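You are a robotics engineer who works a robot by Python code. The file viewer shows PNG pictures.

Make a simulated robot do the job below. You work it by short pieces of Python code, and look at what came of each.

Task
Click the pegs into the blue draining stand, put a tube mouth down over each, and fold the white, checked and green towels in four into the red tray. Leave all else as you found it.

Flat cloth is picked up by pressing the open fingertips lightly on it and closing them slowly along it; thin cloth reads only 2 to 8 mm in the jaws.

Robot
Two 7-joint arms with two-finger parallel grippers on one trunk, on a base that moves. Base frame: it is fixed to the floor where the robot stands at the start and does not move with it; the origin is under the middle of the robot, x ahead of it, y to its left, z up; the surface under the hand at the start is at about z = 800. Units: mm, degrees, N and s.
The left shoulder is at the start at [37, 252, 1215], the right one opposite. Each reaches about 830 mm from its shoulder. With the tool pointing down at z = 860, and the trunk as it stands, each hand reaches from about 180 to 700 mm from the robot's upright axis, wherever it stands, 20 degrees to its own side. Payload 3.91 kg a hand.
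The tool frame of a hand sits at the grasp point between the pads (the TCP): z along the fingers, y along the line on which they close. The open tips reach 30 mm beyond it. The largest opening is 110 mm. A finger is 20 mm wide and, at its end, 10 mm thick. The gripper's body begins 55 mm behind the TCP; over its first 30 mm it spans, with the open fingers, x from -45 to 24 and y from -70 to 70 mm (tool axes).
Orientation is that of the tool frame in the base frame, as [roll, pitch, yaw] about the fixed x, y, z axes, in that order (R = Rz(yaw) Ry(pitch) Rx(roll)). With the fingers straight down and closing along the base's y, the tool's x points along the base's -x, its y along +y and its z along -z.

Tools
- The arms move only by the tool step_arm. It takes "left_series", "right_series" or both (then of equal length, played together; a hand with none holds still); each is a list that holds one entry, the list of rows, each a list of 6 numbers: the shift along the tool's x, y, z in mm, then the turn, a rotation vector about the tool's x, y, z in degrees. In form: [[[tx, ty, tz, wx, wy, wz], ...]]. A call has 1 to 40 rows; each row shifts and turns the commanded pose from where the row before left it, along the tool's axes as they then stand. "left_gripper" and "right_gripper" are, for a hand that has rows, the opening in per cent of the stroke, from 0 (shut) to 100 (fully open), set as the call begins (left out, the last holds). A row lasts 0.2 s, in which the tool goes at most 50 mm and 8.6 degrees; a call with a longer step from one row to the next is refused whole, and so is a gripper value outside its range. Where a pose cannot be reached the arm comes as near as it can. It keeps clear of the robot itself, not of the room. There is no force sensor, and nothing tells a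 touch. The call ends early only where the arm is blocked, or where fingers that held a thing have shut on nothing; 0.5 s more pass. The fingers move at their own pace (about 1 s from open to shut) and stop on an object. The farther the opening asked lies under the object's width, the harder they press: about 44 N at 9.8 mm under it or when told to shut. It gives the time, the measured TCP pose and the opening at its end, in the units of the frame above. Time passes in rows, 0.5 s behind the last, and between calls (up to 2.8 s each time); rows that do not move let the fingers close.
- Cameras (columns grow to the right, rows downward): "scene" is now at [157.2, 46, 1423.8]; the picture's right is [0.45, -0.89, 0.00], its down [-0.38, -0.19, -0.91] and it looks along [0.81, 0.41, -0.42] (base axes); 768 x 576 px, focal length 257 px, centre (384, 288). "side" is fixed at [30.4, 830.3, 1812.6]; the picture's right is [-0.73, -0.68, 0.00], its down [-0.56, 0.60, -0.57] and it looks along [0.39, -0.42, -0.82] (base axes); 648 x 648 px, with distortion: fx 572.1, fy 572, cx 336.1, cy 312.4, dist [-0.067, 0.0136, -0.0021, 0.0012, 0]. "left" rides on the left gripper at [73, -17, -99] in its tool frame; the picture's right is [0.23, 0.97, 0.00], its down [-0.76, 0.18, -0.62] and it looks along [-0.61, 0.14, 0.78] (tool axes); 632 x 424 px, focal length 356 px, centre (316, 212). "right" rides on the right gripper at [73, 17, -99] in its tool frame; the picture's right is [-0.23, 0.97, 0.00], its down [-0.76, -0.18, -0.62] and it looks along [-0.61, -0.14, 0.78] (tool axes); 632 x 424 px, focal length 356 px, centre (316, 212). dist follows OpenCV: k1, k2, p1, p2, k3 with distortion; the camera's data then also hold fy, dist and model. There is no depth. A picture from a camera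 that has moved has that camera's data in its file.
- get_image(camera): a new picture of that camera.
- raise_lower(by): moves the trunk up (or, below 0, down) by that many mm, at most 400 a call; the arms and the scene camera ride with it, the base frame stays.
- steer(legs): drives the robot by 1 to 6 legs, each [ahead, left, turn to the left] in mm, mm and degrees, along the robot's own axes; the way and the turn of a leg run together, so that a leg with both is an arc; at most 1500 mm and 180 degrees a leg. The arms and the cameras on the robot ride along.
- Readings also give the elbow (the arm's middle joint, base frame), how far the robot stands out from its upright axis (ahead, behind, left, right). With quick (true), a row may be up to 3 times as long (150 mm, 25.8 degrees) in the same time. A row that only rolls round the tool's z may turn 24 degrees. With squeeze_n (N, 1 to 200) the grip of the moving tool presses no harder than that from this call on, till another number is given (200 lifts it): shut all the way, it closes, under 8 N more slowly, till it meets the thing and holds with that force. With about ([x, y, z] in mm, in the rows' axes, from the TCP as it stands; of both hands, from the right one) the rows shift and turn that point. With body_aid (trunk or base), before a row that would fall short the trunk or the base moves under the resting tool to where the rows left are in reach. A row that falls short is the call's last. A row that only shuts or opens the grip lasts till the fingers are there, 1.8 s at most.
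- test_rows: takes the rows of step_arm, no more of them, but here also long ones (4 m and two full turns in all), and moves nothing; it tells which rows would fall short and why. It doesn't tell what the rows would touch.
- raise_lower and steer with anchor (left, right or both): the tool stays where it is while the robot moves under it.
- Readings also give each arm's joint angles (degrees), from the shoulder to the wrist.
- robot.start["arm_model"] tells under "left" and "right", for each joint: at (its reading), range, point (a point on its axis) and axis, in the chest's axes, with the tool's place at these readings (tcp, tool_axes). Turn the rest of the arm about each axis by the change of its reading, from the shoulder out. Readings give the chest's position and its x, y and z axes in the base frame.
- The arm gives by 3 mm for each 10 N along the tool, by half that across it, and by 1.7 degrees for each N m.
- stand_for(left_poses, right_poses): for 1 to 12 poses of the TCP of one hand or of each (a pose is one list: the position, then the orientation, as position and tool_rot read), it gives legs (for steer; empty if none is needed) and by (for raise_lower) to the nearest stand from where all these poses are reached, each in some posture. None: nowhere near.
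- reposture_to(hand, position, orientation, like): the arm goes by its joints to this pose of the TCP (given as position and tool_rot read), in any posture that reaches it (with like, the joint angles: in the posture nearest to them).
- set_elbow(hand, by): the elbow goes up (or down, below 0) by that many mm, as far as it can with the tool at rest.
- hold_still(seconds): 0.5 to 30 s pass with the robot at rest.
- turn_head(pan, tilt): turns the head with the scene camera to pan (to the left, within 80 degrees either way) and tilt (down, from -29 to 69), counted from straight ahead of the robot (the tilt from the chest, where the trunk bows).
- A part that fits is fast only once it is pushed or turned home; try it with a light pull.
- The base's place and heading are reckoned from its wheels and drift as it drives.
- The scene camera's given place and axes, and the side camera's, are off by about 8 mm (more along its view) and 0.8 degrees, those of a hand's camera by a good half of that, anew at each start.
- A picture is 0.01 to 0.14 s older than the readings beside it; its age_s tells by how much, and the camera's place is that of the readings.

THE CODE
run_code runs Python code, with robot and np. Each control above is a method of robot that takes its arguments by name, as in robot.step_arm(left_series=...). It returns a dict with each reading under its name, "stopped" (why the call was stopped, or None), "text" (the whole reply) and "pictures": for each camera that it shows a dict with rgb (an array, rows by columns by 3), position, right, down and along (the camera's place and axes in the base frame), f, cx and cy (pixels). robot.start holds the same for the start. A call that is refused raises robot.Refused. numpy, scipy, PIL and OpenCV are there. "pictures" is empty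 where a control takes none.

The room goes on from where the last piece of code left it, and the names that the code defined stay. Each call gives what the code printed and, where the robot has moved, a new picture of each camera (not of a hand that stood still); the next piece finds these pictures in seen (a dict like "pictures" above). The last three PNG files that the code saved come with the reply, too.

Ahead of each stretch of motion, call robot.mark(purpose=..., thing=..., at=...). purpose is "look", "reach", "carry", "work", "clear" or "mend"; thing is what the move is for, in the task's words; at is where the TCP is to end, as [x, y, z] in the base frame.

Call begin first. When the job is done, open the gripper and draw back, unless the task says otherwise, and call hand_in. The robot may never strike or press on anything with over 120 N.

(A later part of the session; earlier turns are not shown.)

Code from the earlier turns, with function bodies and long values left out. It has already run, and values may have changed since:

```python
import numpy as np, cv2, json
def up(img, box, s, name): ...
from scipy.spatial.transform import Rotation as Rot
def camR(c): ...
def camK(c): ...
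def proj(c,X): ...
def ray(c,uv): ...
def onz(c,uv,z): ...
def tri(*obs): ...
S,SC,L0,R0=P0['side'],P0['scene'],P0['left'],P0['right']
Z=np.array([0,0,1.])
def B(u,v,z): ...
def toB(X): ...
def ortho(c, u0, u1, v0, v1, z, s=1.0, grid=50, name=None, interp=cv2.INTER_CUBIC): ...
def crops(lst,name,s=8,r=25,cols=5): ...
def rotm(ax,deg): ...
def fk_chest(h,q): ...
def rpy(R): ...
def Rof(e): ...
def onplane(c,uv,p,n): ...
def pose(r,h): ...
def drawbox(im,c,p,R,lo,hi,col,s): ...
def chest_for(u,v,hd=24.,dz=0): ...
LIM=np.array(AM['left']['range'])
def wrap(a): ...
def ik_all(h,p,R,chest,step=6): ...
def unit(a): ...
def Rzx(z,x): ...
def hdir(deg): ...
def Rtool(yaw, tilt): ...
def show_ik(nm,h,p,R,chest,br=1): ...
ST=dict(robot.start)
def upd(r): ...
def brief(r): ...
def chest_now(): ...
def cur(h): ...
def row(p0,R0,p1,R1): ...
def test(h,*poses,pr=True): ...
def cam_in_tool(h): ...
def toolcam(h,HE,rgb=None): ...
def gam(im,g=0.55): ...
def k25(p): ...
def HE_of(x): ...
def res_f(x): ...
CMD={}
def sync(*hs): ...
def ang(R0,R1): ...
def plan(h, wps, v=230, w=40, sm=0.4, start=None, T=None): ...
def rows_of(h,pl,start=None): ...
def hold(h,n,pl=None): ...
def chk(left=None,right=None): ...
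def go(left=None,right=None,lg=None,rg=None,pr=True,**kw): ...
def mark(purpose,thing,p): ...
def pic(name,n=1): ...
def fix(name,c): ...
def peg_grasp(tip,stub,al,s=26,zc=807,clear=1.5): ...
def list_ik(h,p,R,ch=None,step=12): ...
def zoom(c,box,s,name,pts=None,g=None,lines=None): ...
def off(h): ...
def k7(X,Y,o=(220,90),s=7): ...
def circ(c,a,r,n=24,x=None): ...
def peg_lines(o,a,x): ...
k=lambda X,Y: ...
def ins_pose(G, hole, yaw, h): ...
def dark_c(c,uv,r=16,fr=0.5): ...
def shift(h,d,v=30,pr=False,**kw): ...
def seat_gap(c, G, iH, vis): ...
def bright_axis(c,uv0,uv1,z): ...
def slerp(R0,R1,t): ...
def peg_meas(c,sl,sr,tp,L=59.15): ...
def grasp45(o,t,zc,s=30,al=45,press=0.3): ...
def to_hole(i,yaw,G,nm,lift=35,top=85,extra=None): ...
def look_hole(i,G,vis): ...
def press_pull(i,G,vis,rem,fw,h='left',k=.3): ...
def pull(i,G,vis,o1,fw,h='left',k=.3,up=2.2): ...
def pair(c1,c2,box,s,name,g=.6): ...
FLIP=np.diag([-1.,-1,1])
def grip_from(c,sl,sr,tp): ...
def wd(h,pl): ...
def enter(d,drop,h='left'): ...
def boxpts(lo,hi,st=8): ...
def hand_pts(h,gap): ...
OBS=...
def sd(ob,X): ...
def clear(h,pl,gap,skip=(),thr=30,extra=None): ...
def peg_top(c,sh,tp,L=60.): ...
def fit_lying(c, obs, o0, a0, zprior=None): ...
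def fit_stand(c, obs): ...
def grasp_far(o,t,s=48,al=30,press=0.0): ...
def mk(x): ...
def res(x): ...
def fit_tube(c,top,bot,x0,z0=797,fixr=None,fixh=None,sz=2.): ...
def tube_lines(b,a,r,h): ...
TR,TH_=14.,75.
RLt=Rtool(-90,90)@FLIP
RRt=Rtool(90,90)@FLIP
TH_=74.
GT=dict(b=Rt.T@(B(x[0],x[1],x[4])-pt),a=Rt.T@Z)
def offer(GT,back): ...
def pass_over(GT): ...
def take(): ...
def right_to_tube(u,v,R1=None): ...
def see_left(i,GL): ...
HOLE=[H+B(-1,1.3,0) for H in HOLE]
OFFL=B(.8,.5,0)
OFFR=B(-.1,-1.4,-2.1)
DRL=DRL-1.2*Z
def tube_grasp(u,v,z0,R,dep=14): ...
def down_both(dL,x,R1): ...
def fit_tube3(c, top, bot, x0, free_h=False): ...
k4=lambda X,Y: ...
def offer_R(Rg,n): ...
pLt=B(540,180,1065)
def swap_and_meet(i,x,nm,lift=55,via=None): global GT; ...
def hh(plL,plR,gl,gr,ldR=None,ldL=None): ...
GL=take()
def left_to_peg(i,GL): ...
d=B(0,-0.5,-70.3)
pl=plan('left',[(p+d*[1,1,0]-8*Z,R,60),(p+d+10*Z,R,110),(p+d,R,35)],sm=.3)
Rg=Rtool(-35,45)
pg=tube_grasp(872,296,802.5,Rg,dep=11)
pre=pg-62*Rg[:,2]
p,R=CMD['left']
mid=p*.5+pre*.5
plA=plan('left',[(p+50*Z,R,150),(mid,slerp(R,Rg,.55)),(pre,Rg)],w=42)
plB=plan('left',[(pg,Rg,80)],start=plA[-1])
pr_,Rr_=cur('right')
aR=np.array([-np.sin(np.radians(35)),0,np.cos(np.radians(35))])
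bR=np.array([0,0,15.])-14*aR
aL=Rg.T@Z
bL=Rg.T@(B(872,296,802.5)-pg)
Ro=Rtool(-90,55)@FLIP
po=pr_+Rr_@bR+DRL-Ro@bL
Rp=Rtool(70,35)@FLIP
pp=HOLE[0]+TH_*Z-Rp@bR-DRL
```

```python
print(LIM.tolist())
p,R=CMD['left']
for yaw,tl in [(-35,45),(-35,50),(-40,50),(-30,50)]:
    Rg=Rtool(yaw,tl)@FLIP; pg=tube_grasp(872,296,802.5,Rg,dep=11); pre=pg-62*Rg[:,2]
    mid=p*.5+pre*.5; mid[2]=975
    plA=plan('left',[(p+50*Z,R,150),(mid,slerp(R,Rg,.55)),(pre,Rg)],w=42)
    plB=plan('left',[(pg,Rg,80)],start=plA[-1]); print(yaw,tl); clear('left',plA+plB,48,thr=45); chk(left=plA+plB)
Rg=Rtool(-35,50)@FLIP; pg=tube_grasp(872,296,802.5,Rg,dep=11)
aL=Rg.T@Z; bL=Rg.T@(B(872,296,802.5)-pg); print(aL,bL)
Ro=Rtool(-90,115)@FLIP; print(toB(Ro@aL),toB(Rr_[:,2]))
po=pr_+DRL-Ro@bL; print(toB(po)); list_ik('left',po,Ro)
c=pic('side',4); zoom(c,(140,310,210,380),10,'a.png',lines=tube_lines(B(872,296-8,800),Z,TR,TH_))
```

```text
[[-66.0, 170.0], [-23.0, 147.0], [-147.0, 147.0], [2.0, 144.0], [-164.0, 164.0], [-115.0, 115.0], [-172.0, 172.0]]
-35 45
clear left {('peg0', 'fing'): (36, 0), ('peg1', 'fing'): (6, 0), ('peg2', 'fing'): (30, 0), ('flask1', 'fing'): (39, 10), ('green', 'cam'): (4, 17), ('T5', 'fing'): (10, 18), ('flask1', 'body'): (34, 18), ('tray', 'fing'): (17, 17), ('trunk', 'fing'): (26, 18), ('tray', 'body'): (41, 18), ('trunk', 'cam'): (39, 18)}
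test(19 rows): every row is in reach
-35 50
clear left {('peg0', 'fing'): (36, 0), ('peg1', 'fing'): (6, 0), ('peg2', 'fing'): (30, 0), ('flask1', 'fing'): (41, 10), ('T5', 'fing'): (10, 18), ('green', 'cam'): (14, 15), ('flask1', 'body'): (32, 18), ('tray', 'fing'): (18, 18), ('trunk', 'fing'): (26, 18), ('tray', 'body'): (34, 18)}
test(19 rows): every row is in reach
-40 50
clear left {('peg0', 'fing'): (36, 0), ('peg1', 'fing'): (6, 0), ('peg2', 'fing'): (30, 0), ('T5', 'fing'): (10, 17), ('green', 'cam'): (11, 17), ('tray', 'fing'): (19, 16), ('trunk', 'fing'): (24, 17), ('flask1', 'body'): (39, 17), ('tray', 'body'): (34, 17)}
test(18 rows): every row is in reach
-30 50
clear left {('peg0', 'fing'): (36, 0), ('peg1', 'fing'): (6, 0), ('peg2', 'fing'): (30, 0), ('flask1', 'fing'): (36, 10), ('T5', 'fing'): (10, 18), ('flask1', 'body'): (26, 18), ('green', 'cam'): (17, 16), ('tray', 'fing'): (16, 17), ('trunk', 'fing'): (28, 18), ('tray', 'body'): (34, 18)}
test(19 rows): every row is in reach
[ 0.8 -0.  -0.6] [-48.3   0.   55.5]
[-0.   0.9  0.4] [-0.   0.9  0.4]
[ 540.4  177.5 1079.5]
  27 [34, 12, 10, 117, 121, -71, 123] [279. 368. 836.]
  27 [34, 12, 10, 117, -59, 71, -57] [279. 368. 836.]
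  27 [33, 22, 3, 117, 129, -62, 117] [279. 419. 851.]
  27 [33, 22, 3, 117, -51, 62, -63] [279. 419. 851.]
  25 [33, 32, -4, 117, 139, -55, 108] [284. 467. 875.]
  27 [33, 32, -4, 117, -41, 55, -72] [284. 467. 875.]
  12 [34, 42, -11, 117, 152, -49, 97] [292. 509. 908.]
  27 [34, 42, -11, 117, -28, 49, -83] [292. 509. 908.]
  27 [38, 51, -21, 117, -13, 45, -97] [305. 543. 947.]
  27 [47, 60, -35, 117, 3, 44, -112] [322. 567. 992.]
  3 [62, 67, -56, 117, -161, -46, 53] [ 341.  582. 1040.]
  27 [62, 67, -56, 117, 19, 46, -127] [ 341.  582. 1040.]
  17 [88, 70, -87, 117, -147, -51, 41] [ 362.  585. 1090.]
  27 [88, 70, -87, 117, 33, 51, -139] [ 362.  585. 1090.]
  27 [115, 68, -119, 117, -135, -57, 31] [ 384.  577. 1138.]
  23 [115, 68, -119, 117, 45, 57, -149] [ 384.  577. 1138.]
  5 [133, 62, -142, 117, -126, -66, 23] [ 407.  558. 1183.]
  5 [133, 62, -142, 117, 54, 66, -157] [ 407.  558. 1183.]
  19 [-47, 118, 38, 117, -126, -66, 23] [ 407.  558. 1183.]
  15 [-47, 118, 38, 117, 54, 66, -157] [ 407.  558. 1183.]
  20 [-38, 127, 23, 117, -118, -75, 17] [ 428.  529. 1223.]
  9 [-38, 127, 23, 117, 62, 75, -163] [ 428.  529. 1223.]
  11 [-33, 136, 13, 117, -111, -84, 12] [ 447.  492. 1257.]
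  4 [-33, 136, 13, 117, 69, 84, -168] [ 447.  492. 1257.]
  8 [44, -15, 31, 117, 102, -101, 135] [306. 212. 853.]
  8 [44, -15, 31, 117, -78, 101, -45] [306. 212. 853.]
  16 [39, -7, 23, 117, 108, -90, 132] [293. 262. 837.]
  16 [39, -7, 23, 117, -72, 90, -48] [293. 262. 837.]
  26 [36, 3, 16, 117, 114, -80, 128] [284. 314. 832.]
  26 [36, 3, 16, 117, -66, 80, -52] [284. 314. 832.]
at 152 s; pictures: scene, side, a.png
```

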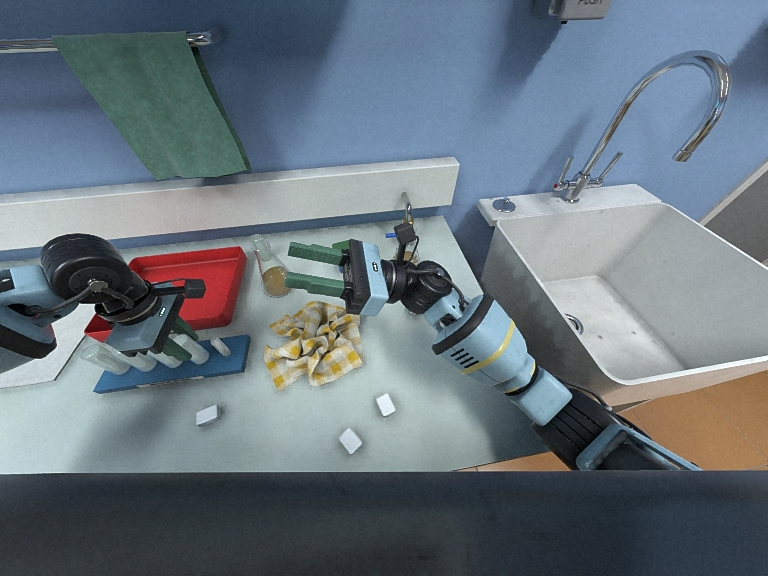

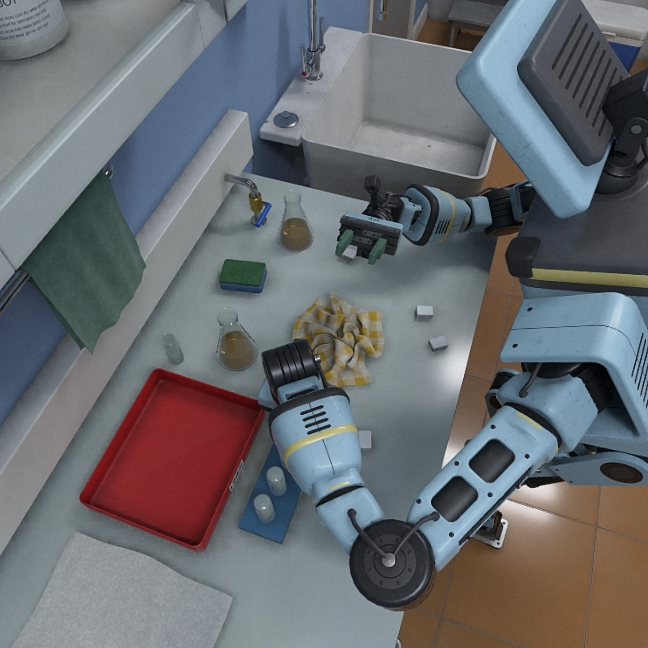

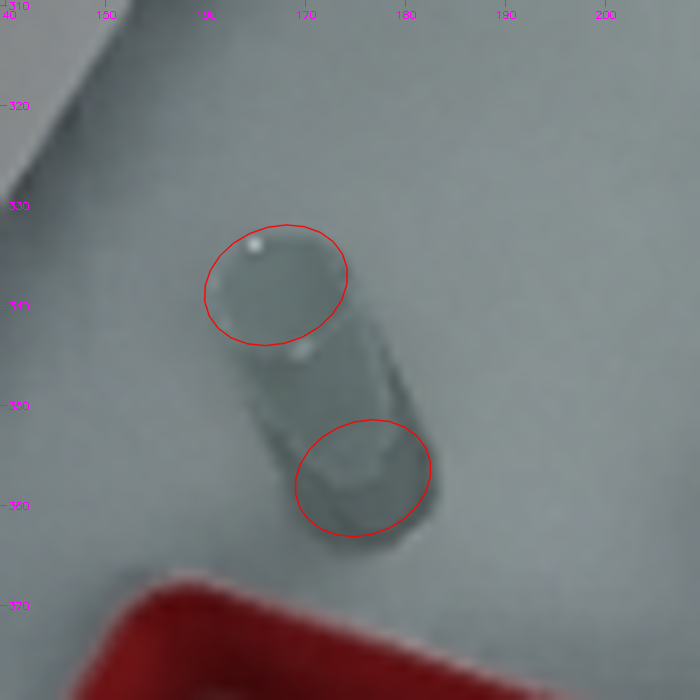

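```python
p,R=CMD['left']
Rg=Rtool(-38,52)@FLIP; pg=tube_grasp(872,295,802.5,Rg,dep=11); pre=pg-58*Rg[:,2]
mid=p*.55+pre*.45; mid[2]=965
mark('clear','tube',p+50*Z)
go(left=hold('left',1),lg=48,pr=False); print(ST['left_finger_gap'])
plA=plan('left',[(p+48*Z,R,150),(mid,slerp(R,Rg,.6)),(pre,Rg)],w=42)
clear('left',plA,48,thr=35)
mark('reach','tube',pg)
if chk(left=plA): go(left=plA)
c=pic('left',4); zf=zoom(c,(220,20,400,260),4.5,'a.png',g=.7,lines=tube_lines(B(872,295,802.5),Z,TR,TH_))
```

```text
47.7
clear left {('peg1', 'fing'): (6, 0), ('peg2', 'fing'): (30, 0), ('T5', 'fing'): (31, 12), ('green', 'cam'): (30, 12)}
test(13 rows): every row is in reach
t=155.7 stopped=None
 left: uvz=[828.1 330.1 909.7] gap=47.7 q=[76, 50, -47, 74, -98, 44, -23] elb=[ 416.  515. 1023.]
 right: uvz=[ 539.7  108.  1052.7] gap=47.4 q=[59, 7, -45, 94, -46, 45, -84] elb=[ 307. -246.  885.]
   left meas-cmd [ 1.4 -0.3 -0.7] ang 0.28
at 156 s; pictures: scene, left, side, a.png
```

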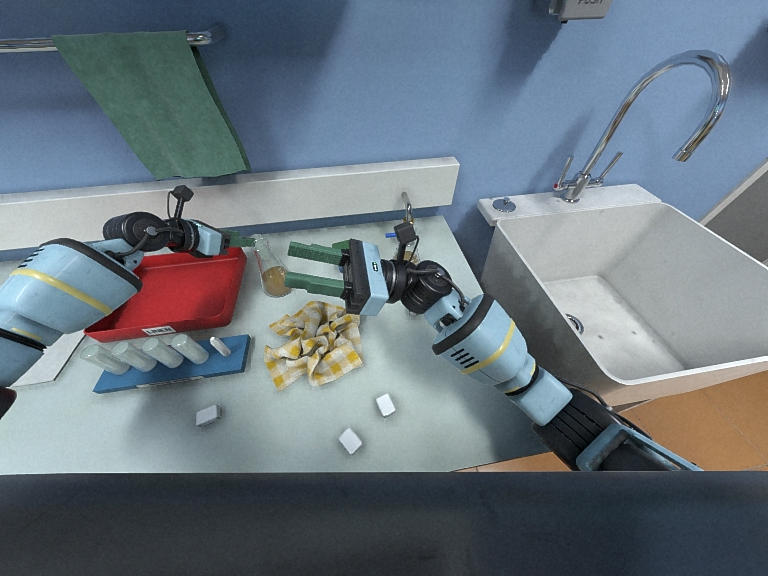

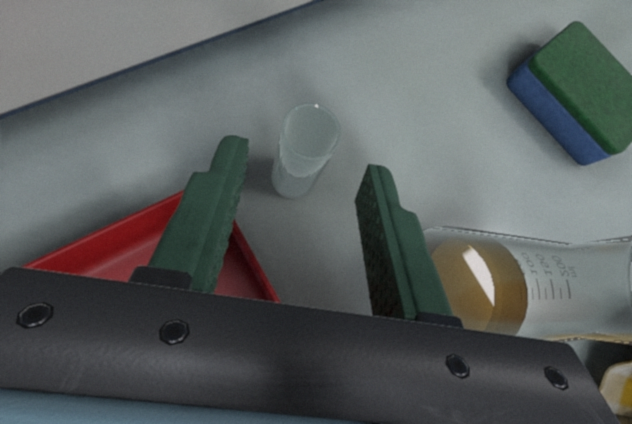

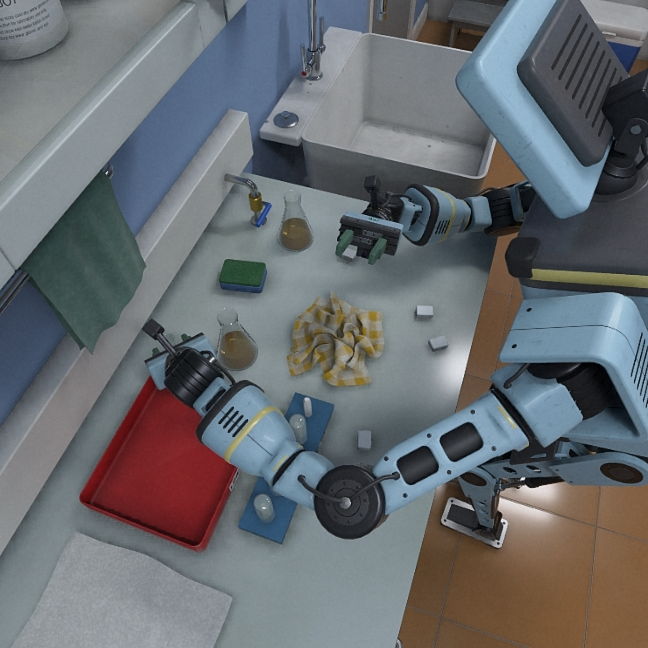

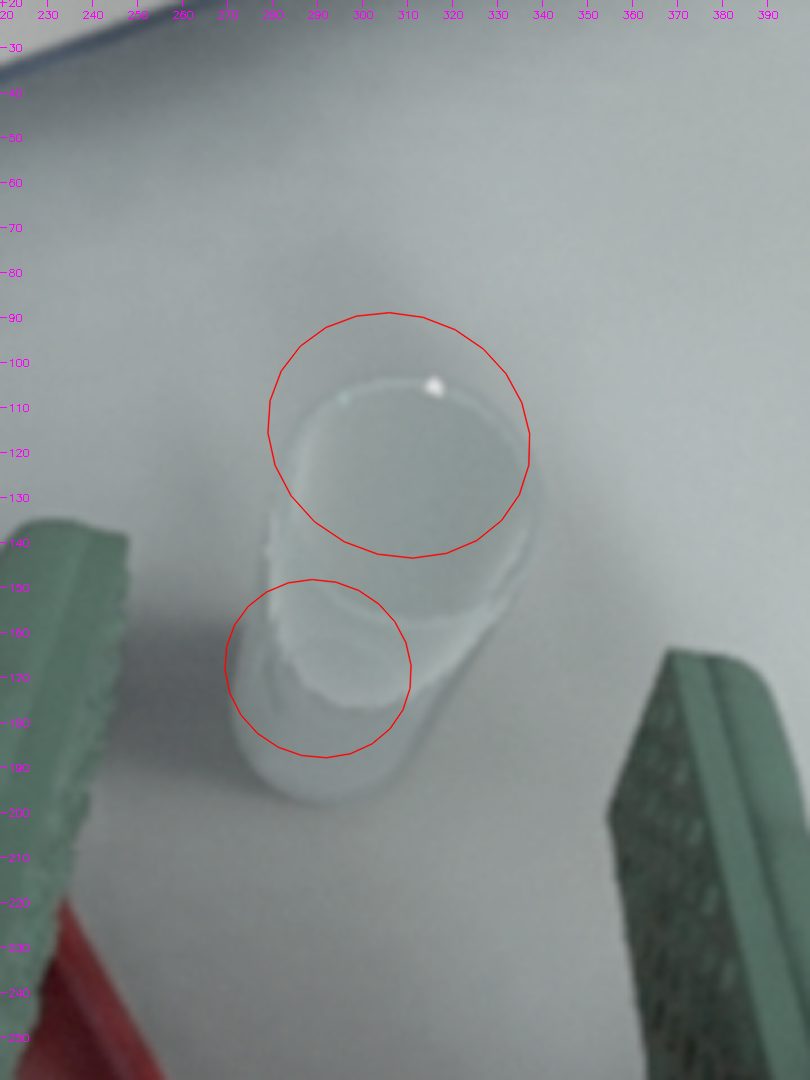

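```python
top=[zf(*q) for q in [(400,377),(320,402),(480,400),(541,490),(500,595),(430,622),(340,598)]]
bot=[zf(*q) for q in [(230,715),(255,775),(320,802),(385,778)]]
x=fit_tube(c,top,bot,(866,298),z0=802.5,fixr=14,fixh=74)
pg=tube_grasp(x[0],x[1],x[4],Rg,dep=11); of=off('left'); print(toB(pg))
OBS['T5']=('cyl',x[0],x[1],[(800,14),(876,14)])
pl=plan('left',[(pg-of-28*Rg[:,2],Rg,90),(pg-of,Rg,80)]); clear('left',pl,48,thr=35)
if abs(x[4]-802.5)<5 and chk(left=pl):
    go(left=pl); go(left=hold('left',1),lg=0,squeeze_n=15,pr=False); print(ST['left_finger_gap'],toB(off('left')))
pt,Rt=cur('left'); GL=dict(b=Rt.T@(B(x[0],x[1],x[4])-pt),a=Rt.T@Z); print(GL); GL['b'][1]=0
c=pic('left',4); zoom(c,(220,120,400,340),4.5,'a.png',g=.7,lines=tube_lines(pt+Rt@GL['b'],Rt@GL['a'],TR,TH_))
```

```text
[865.62, 297.44, 13.99, 74.0, 801.7] [-1.  -0.8  0.4  1.3  0.4 -0.  -0.4  0.2  1.4 -0.4 -2.2 -0.4 -0.2 -0. ]
[856.3 304.7 873.9]
clear left {('T5', 'fing'): (9, 3), ('green', 'cam'): (21, 2), ('tray', 'fing'): (17, 4), ('trunk', 'fing'): (33, 5), ('tray', 'body'): (31, 5), ('flask1', 'body'): (35, 5)}
test(6 rows): every row is in reach
t=157.1 stopped=None
 left: uvz=[856.8 303.9 874.2] gap=47.7 q=[78, 42, -48, 62, -98, 42, -29] elb=[ 441.  474. 1008.]
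 right: uvz=[ 539.9  107.9 1052.6] gap=47.4 q=[59, 7, -45, 94, -46, 45, -84] elb=[ 307. -246.  885.]
   left meas-cmd [ 1.9 -1.1 -0.5] ang 0.30
28.2 [ 1.3 -0.4 -1.1]
{'b': array([-49.2,  -0.2,  53.7]), 'a': array([ 0.8, -0. , -0.6])}
at 159 s; pictures: scene, left, side, a.png
```

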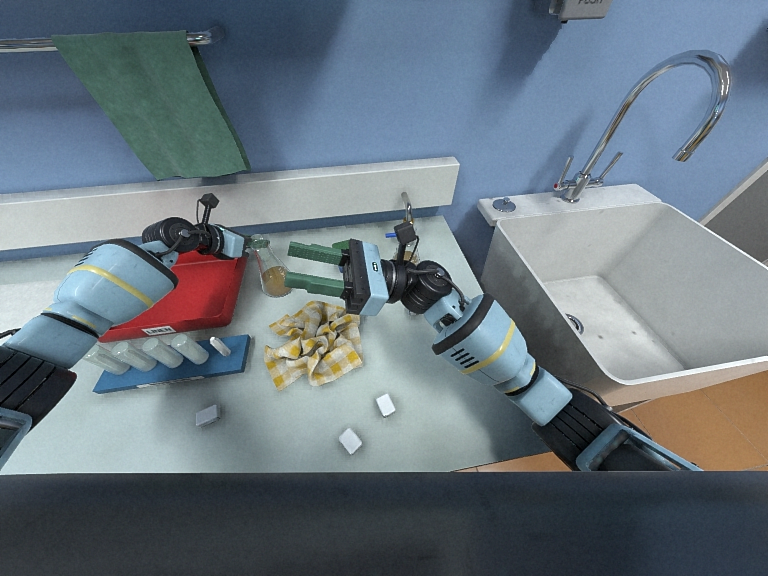

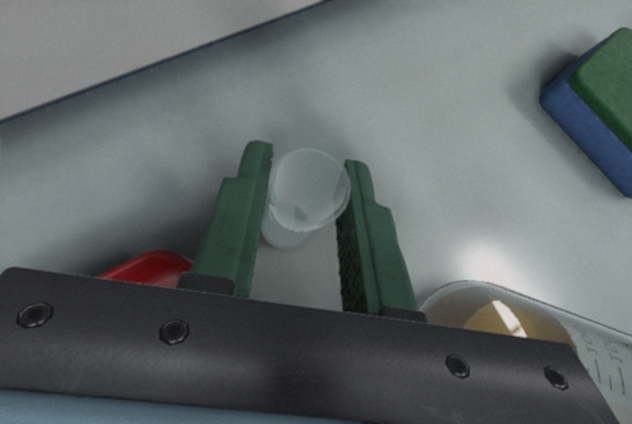

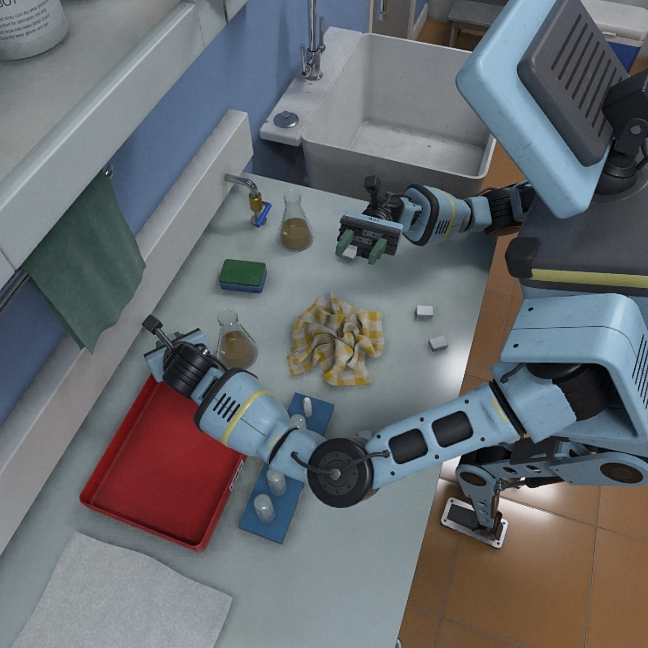

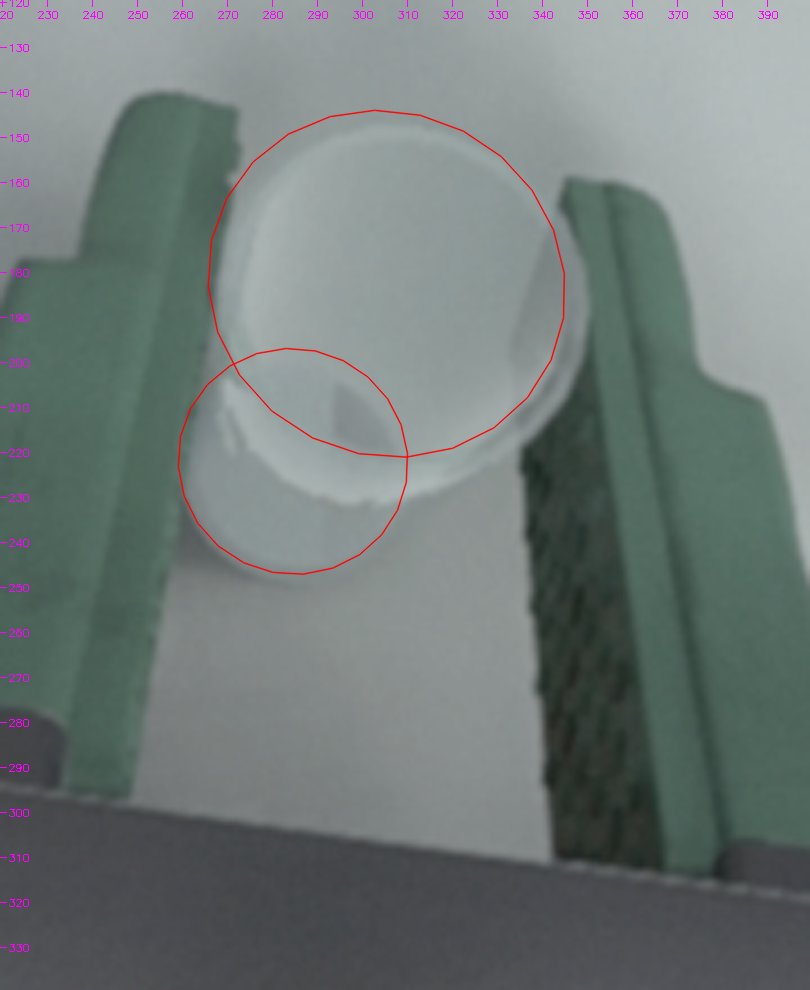

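```python
zf=lambda X,Y:(np.array([X,Y])/4.5-.5+[220,120])
top=[zf(*q) for q in [(400,122),(290,160),(219,290),(250,420),(370,506),(500,470),(590,310),(520,165)]]
bot=[zf(*q) for q in [(185,470),(215,545),(300,584),(375,548)]]
x2=fit_tube(c,top,bot,(866,298),z0=802.5,fixr=14,fixh=74,sz=20)
x3=fit_tube(c,top,bot,(866,298),z0=802.5,fixh=74,sz=3)
GL2=dict(b=Rt.T@(B(x2[0],x2[1],x2[4])-pt),a=Rt.T@Z); print(GL2)
GL=dict(b=(GL['b']+GL2['b'])/2,a=GL['a']); GL['b'][1]=0
del OBS['T5']
pr_,Rr_=cur('right'); zr=Rr_[:,2]
Ro=Rtool(-90,117)@FLIP; Ro=Rot.align_vectors([zr],[Ro@GL['a']])[0].as_matrix()@Ro
po=pr_+DRL+2*zr-Ro@GL['b']-B(1,0,-1)
p,R=CMD['left']
w1=p+B(-28,20,52); w2=B(690,345,1020); 
pl=plan('left',[(p+B(-6,4,18),R,90),(w1,R,150),(w2,slerp(R,Ro,.45)),(po+70*zr,Ro),(po+42*zr,Ro,80)],w=42)
ld=np.vstack([circ(GL['b']+s*GL['a'],GL['a'],14,12) for s in (0,25,50,74)])
clear('left',pl,28,extra=ld,thr=35); print(hh(pl,hold('right',1),28,48,ldL=ld)); print(chk(left=pl)); print(toB(po))
```

```text
[862.97, 298.12, 14.01, 73.91, 805.23] [ 0.7 -1.  -0.6  3.1  6.5  2.2  1.3  1.7 -0.8 -2.7 -3.4 -5.7  0.1  0.2 -0.5]
[863.89, 296.58, 14.77, 73.91, 799.85] [ 0.6 -1.3 -1.   2.7  6.3  1.9  1.2  1.7 -0.9 -1.9 -2.8 -6.4 -0.9 -0.5]
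{'b': array([-48. ,   1. ,  49.6]), 'a': array([ 0.8, -0. , -0.6])}
clear left {('tray', 'fing'): (26, 0), ('green', 'cam'): (14, 1), ('tray', 'load'): (13, 2), ('bench', 'load'): (8, 0)}
[260, 258, 252, 244, 235, 225, 221, 195, 166, 125, 84, 54, 42, 30, 19, 15]
test(16 rows): every row is in reach
True
[ 539.1  176.8 1080.8]
at 159 s; pictures: scene, side
```

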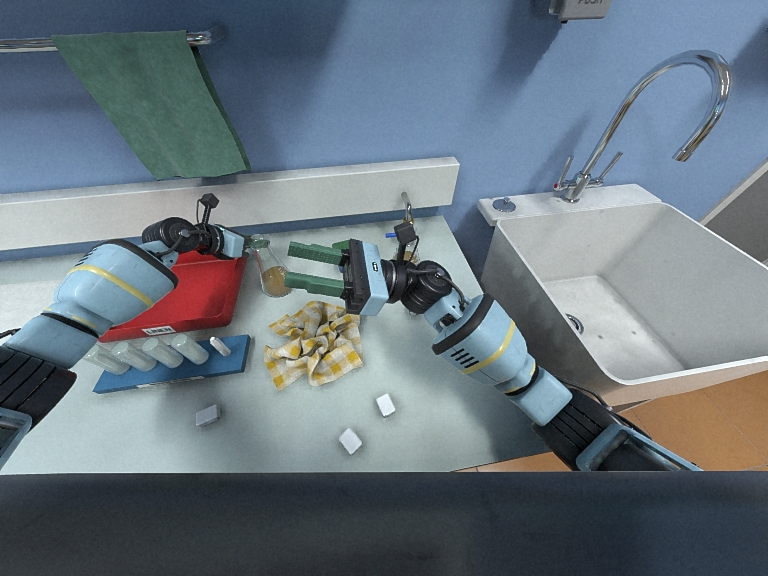

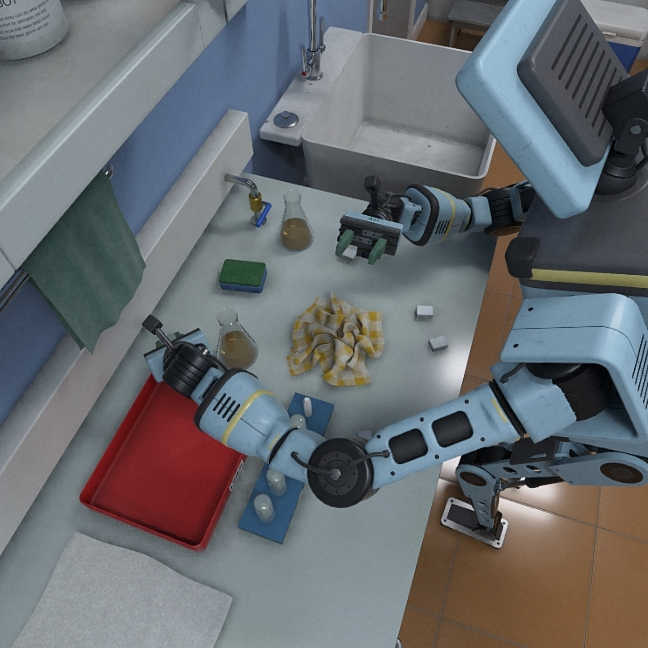

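```python
pR,RR=CMD['right']; plR=plan('right',[(pR+45*Z,RR,60)])
po=pr_+45*Z+DRL+2*zr-Ro@GL['b']-B(1,0,-1)
w2=B(690,345,1035)
pl=plan('left',[(p+B(-5,3,18),R,90),(p+B(-25,17,56),R,150),(w2,slerp(R,Ro,.45)),(po+70*zr,Ro),(po+42*zr,Ro,80)],w=42)
clear('left',pl,28,extra=ld,thr=30); print(hh(pl,plR,28,48,ldL=ld))
mark('carry','tube',po)
if chk(left=pl,right=plR): go(left=pl,right=plR)
c=pic('right',3); pt,Rt=cur('left'); zf=zoom(c,(240,10,420,250),4.5,'a.png',g=.8,lines=tube_lines(pt+Rt@GL['b']-DRL,Rt@GL['a'],TR,TH_))
pr_,Rr_=cur('right'); print(Rr_.T@(pt+Rt@GL['b']-DRL-pr_),(Rr_.T@Rt@GL['a']).round(3).tolist())
```

```text
clear left {('tray', 'fing'): (26, 0), ('green', 'cam'): (14, 1), ('tray', 'load'): (16, 2), ('bench', 'load'): (8, 0)}
[261, 260, 259, 252, 247, 236, 229, 218, 188, 156, 118, 77, 49, 40, 29, 19, 15]
test(17 rows): every row is in reach
t=162.6 stopped=None
 left: uvz=[ 540.2  214.9 1142.8] gap=28.2 q=[36, 44, -2, 120, -27, 49, -73] elb=[299. 519. 920.]
 right: uvz=[ 540.8  108.2 1097.9] gap=47.4 q=[63, 8, -46, 98, -47, 41, -77] elb=[ 325. -253.  902.]
   left meas-cmd [ 1.1 -0.1 -0.6] ang 0.43
   right meas-cmd [-0.1 -0.4 -1.5] ang 0.33
[ 0.1 -1.4 43.8] [0.0, 0.007, 1.0]
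at 163 s; pictures: scene, right, left, side, a.png
```

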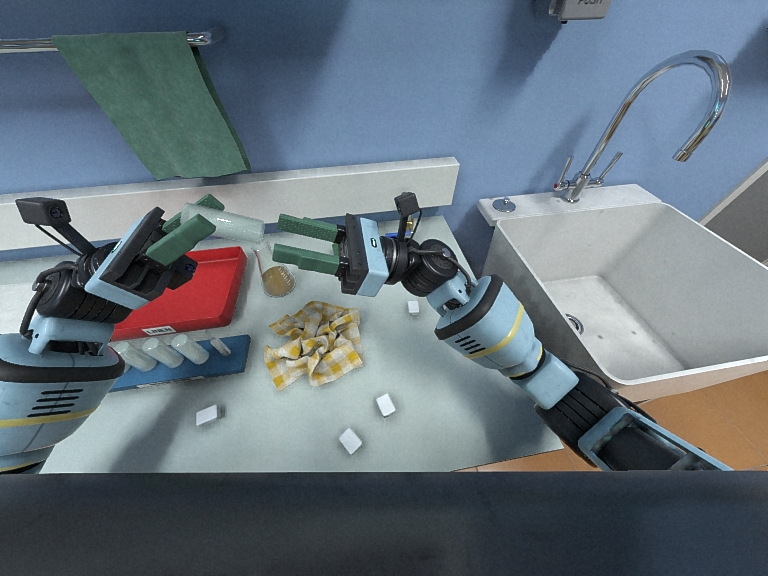

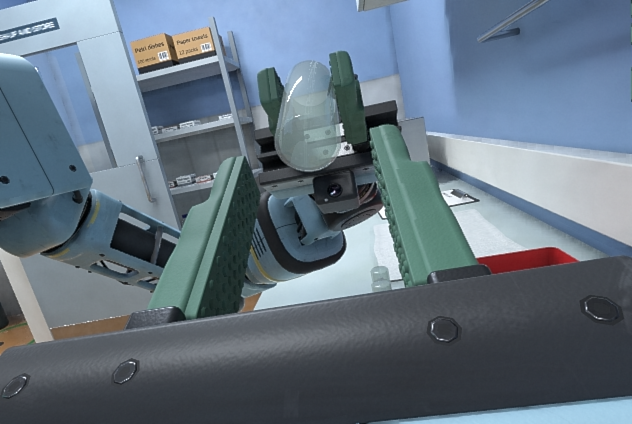

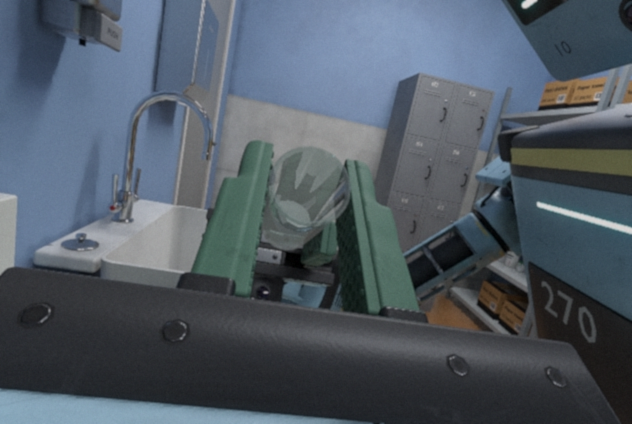

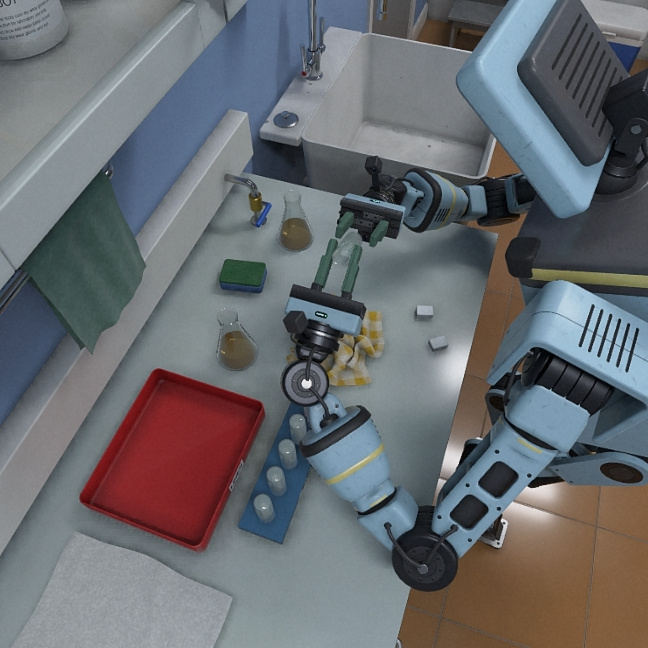

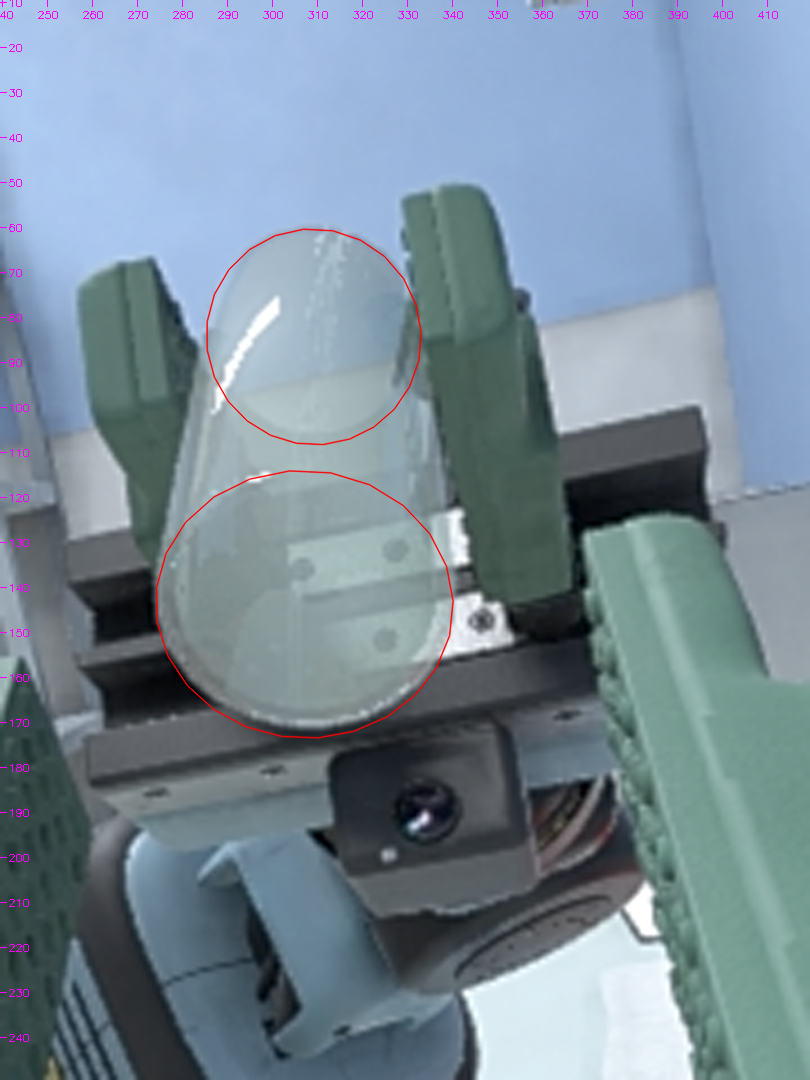

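```python
p,R=CMD['left']; d=Rr_@np.array([0,1.2,-43.])
pl=plan('left',[(p+d,R,85)]); h_=hh(pl,hold('right',1),28,28); print(h_)
mark('carry','tube',p+d)
if min(h_)>8 and chk(left=pl):
    go(left=pl,pr=False); mark('reach','tube',cur('right')[0])
    go(right=hold('right',1),rg=0,squeeze_n=15,pr=False); g=ST['right_finger_gap']; print('right gap',g,toB(off('left')),toB(off('right')))
    if 25<g<30:
        pt,Rt=cur('left'); pr_,Rr_=cur('right'); GR=dict(b=Rr_.T@(pt+Rt@GL['b']-DRL-pr_),a=Rr_.T@Rt@GL['a']); print(GR); GR['b'][1]=0
        mark('clear','tube',pt); go(left=hold('left',1),lg=48,pr=False); print(ST['left_finger_gap'])
c=pic('right',3); pt,Rt=cur('right'); zf=zoom(c,(240,60,420,300),4.5,'a.png',g=.8,lines=tube_lines(pt+Rt@GR['b'],Rt@GR['a'],TR,TH_))
ortho(S,300,1000,560,1400,800,1.2,name='b.png')
```

```text
[52, 42, 28, 17, 13]
test(5 rows): every row is in reach
right gap 28.2 [1.1 0.5 0.1] [-0.5 -0.4 -1.4]
{'b': array([0.2, 0.5, 1.4]), 'a': array([0., 0., 1.])}
48.0
at 166 s; pictures: scene, right, left, side, a.png, b.png
```

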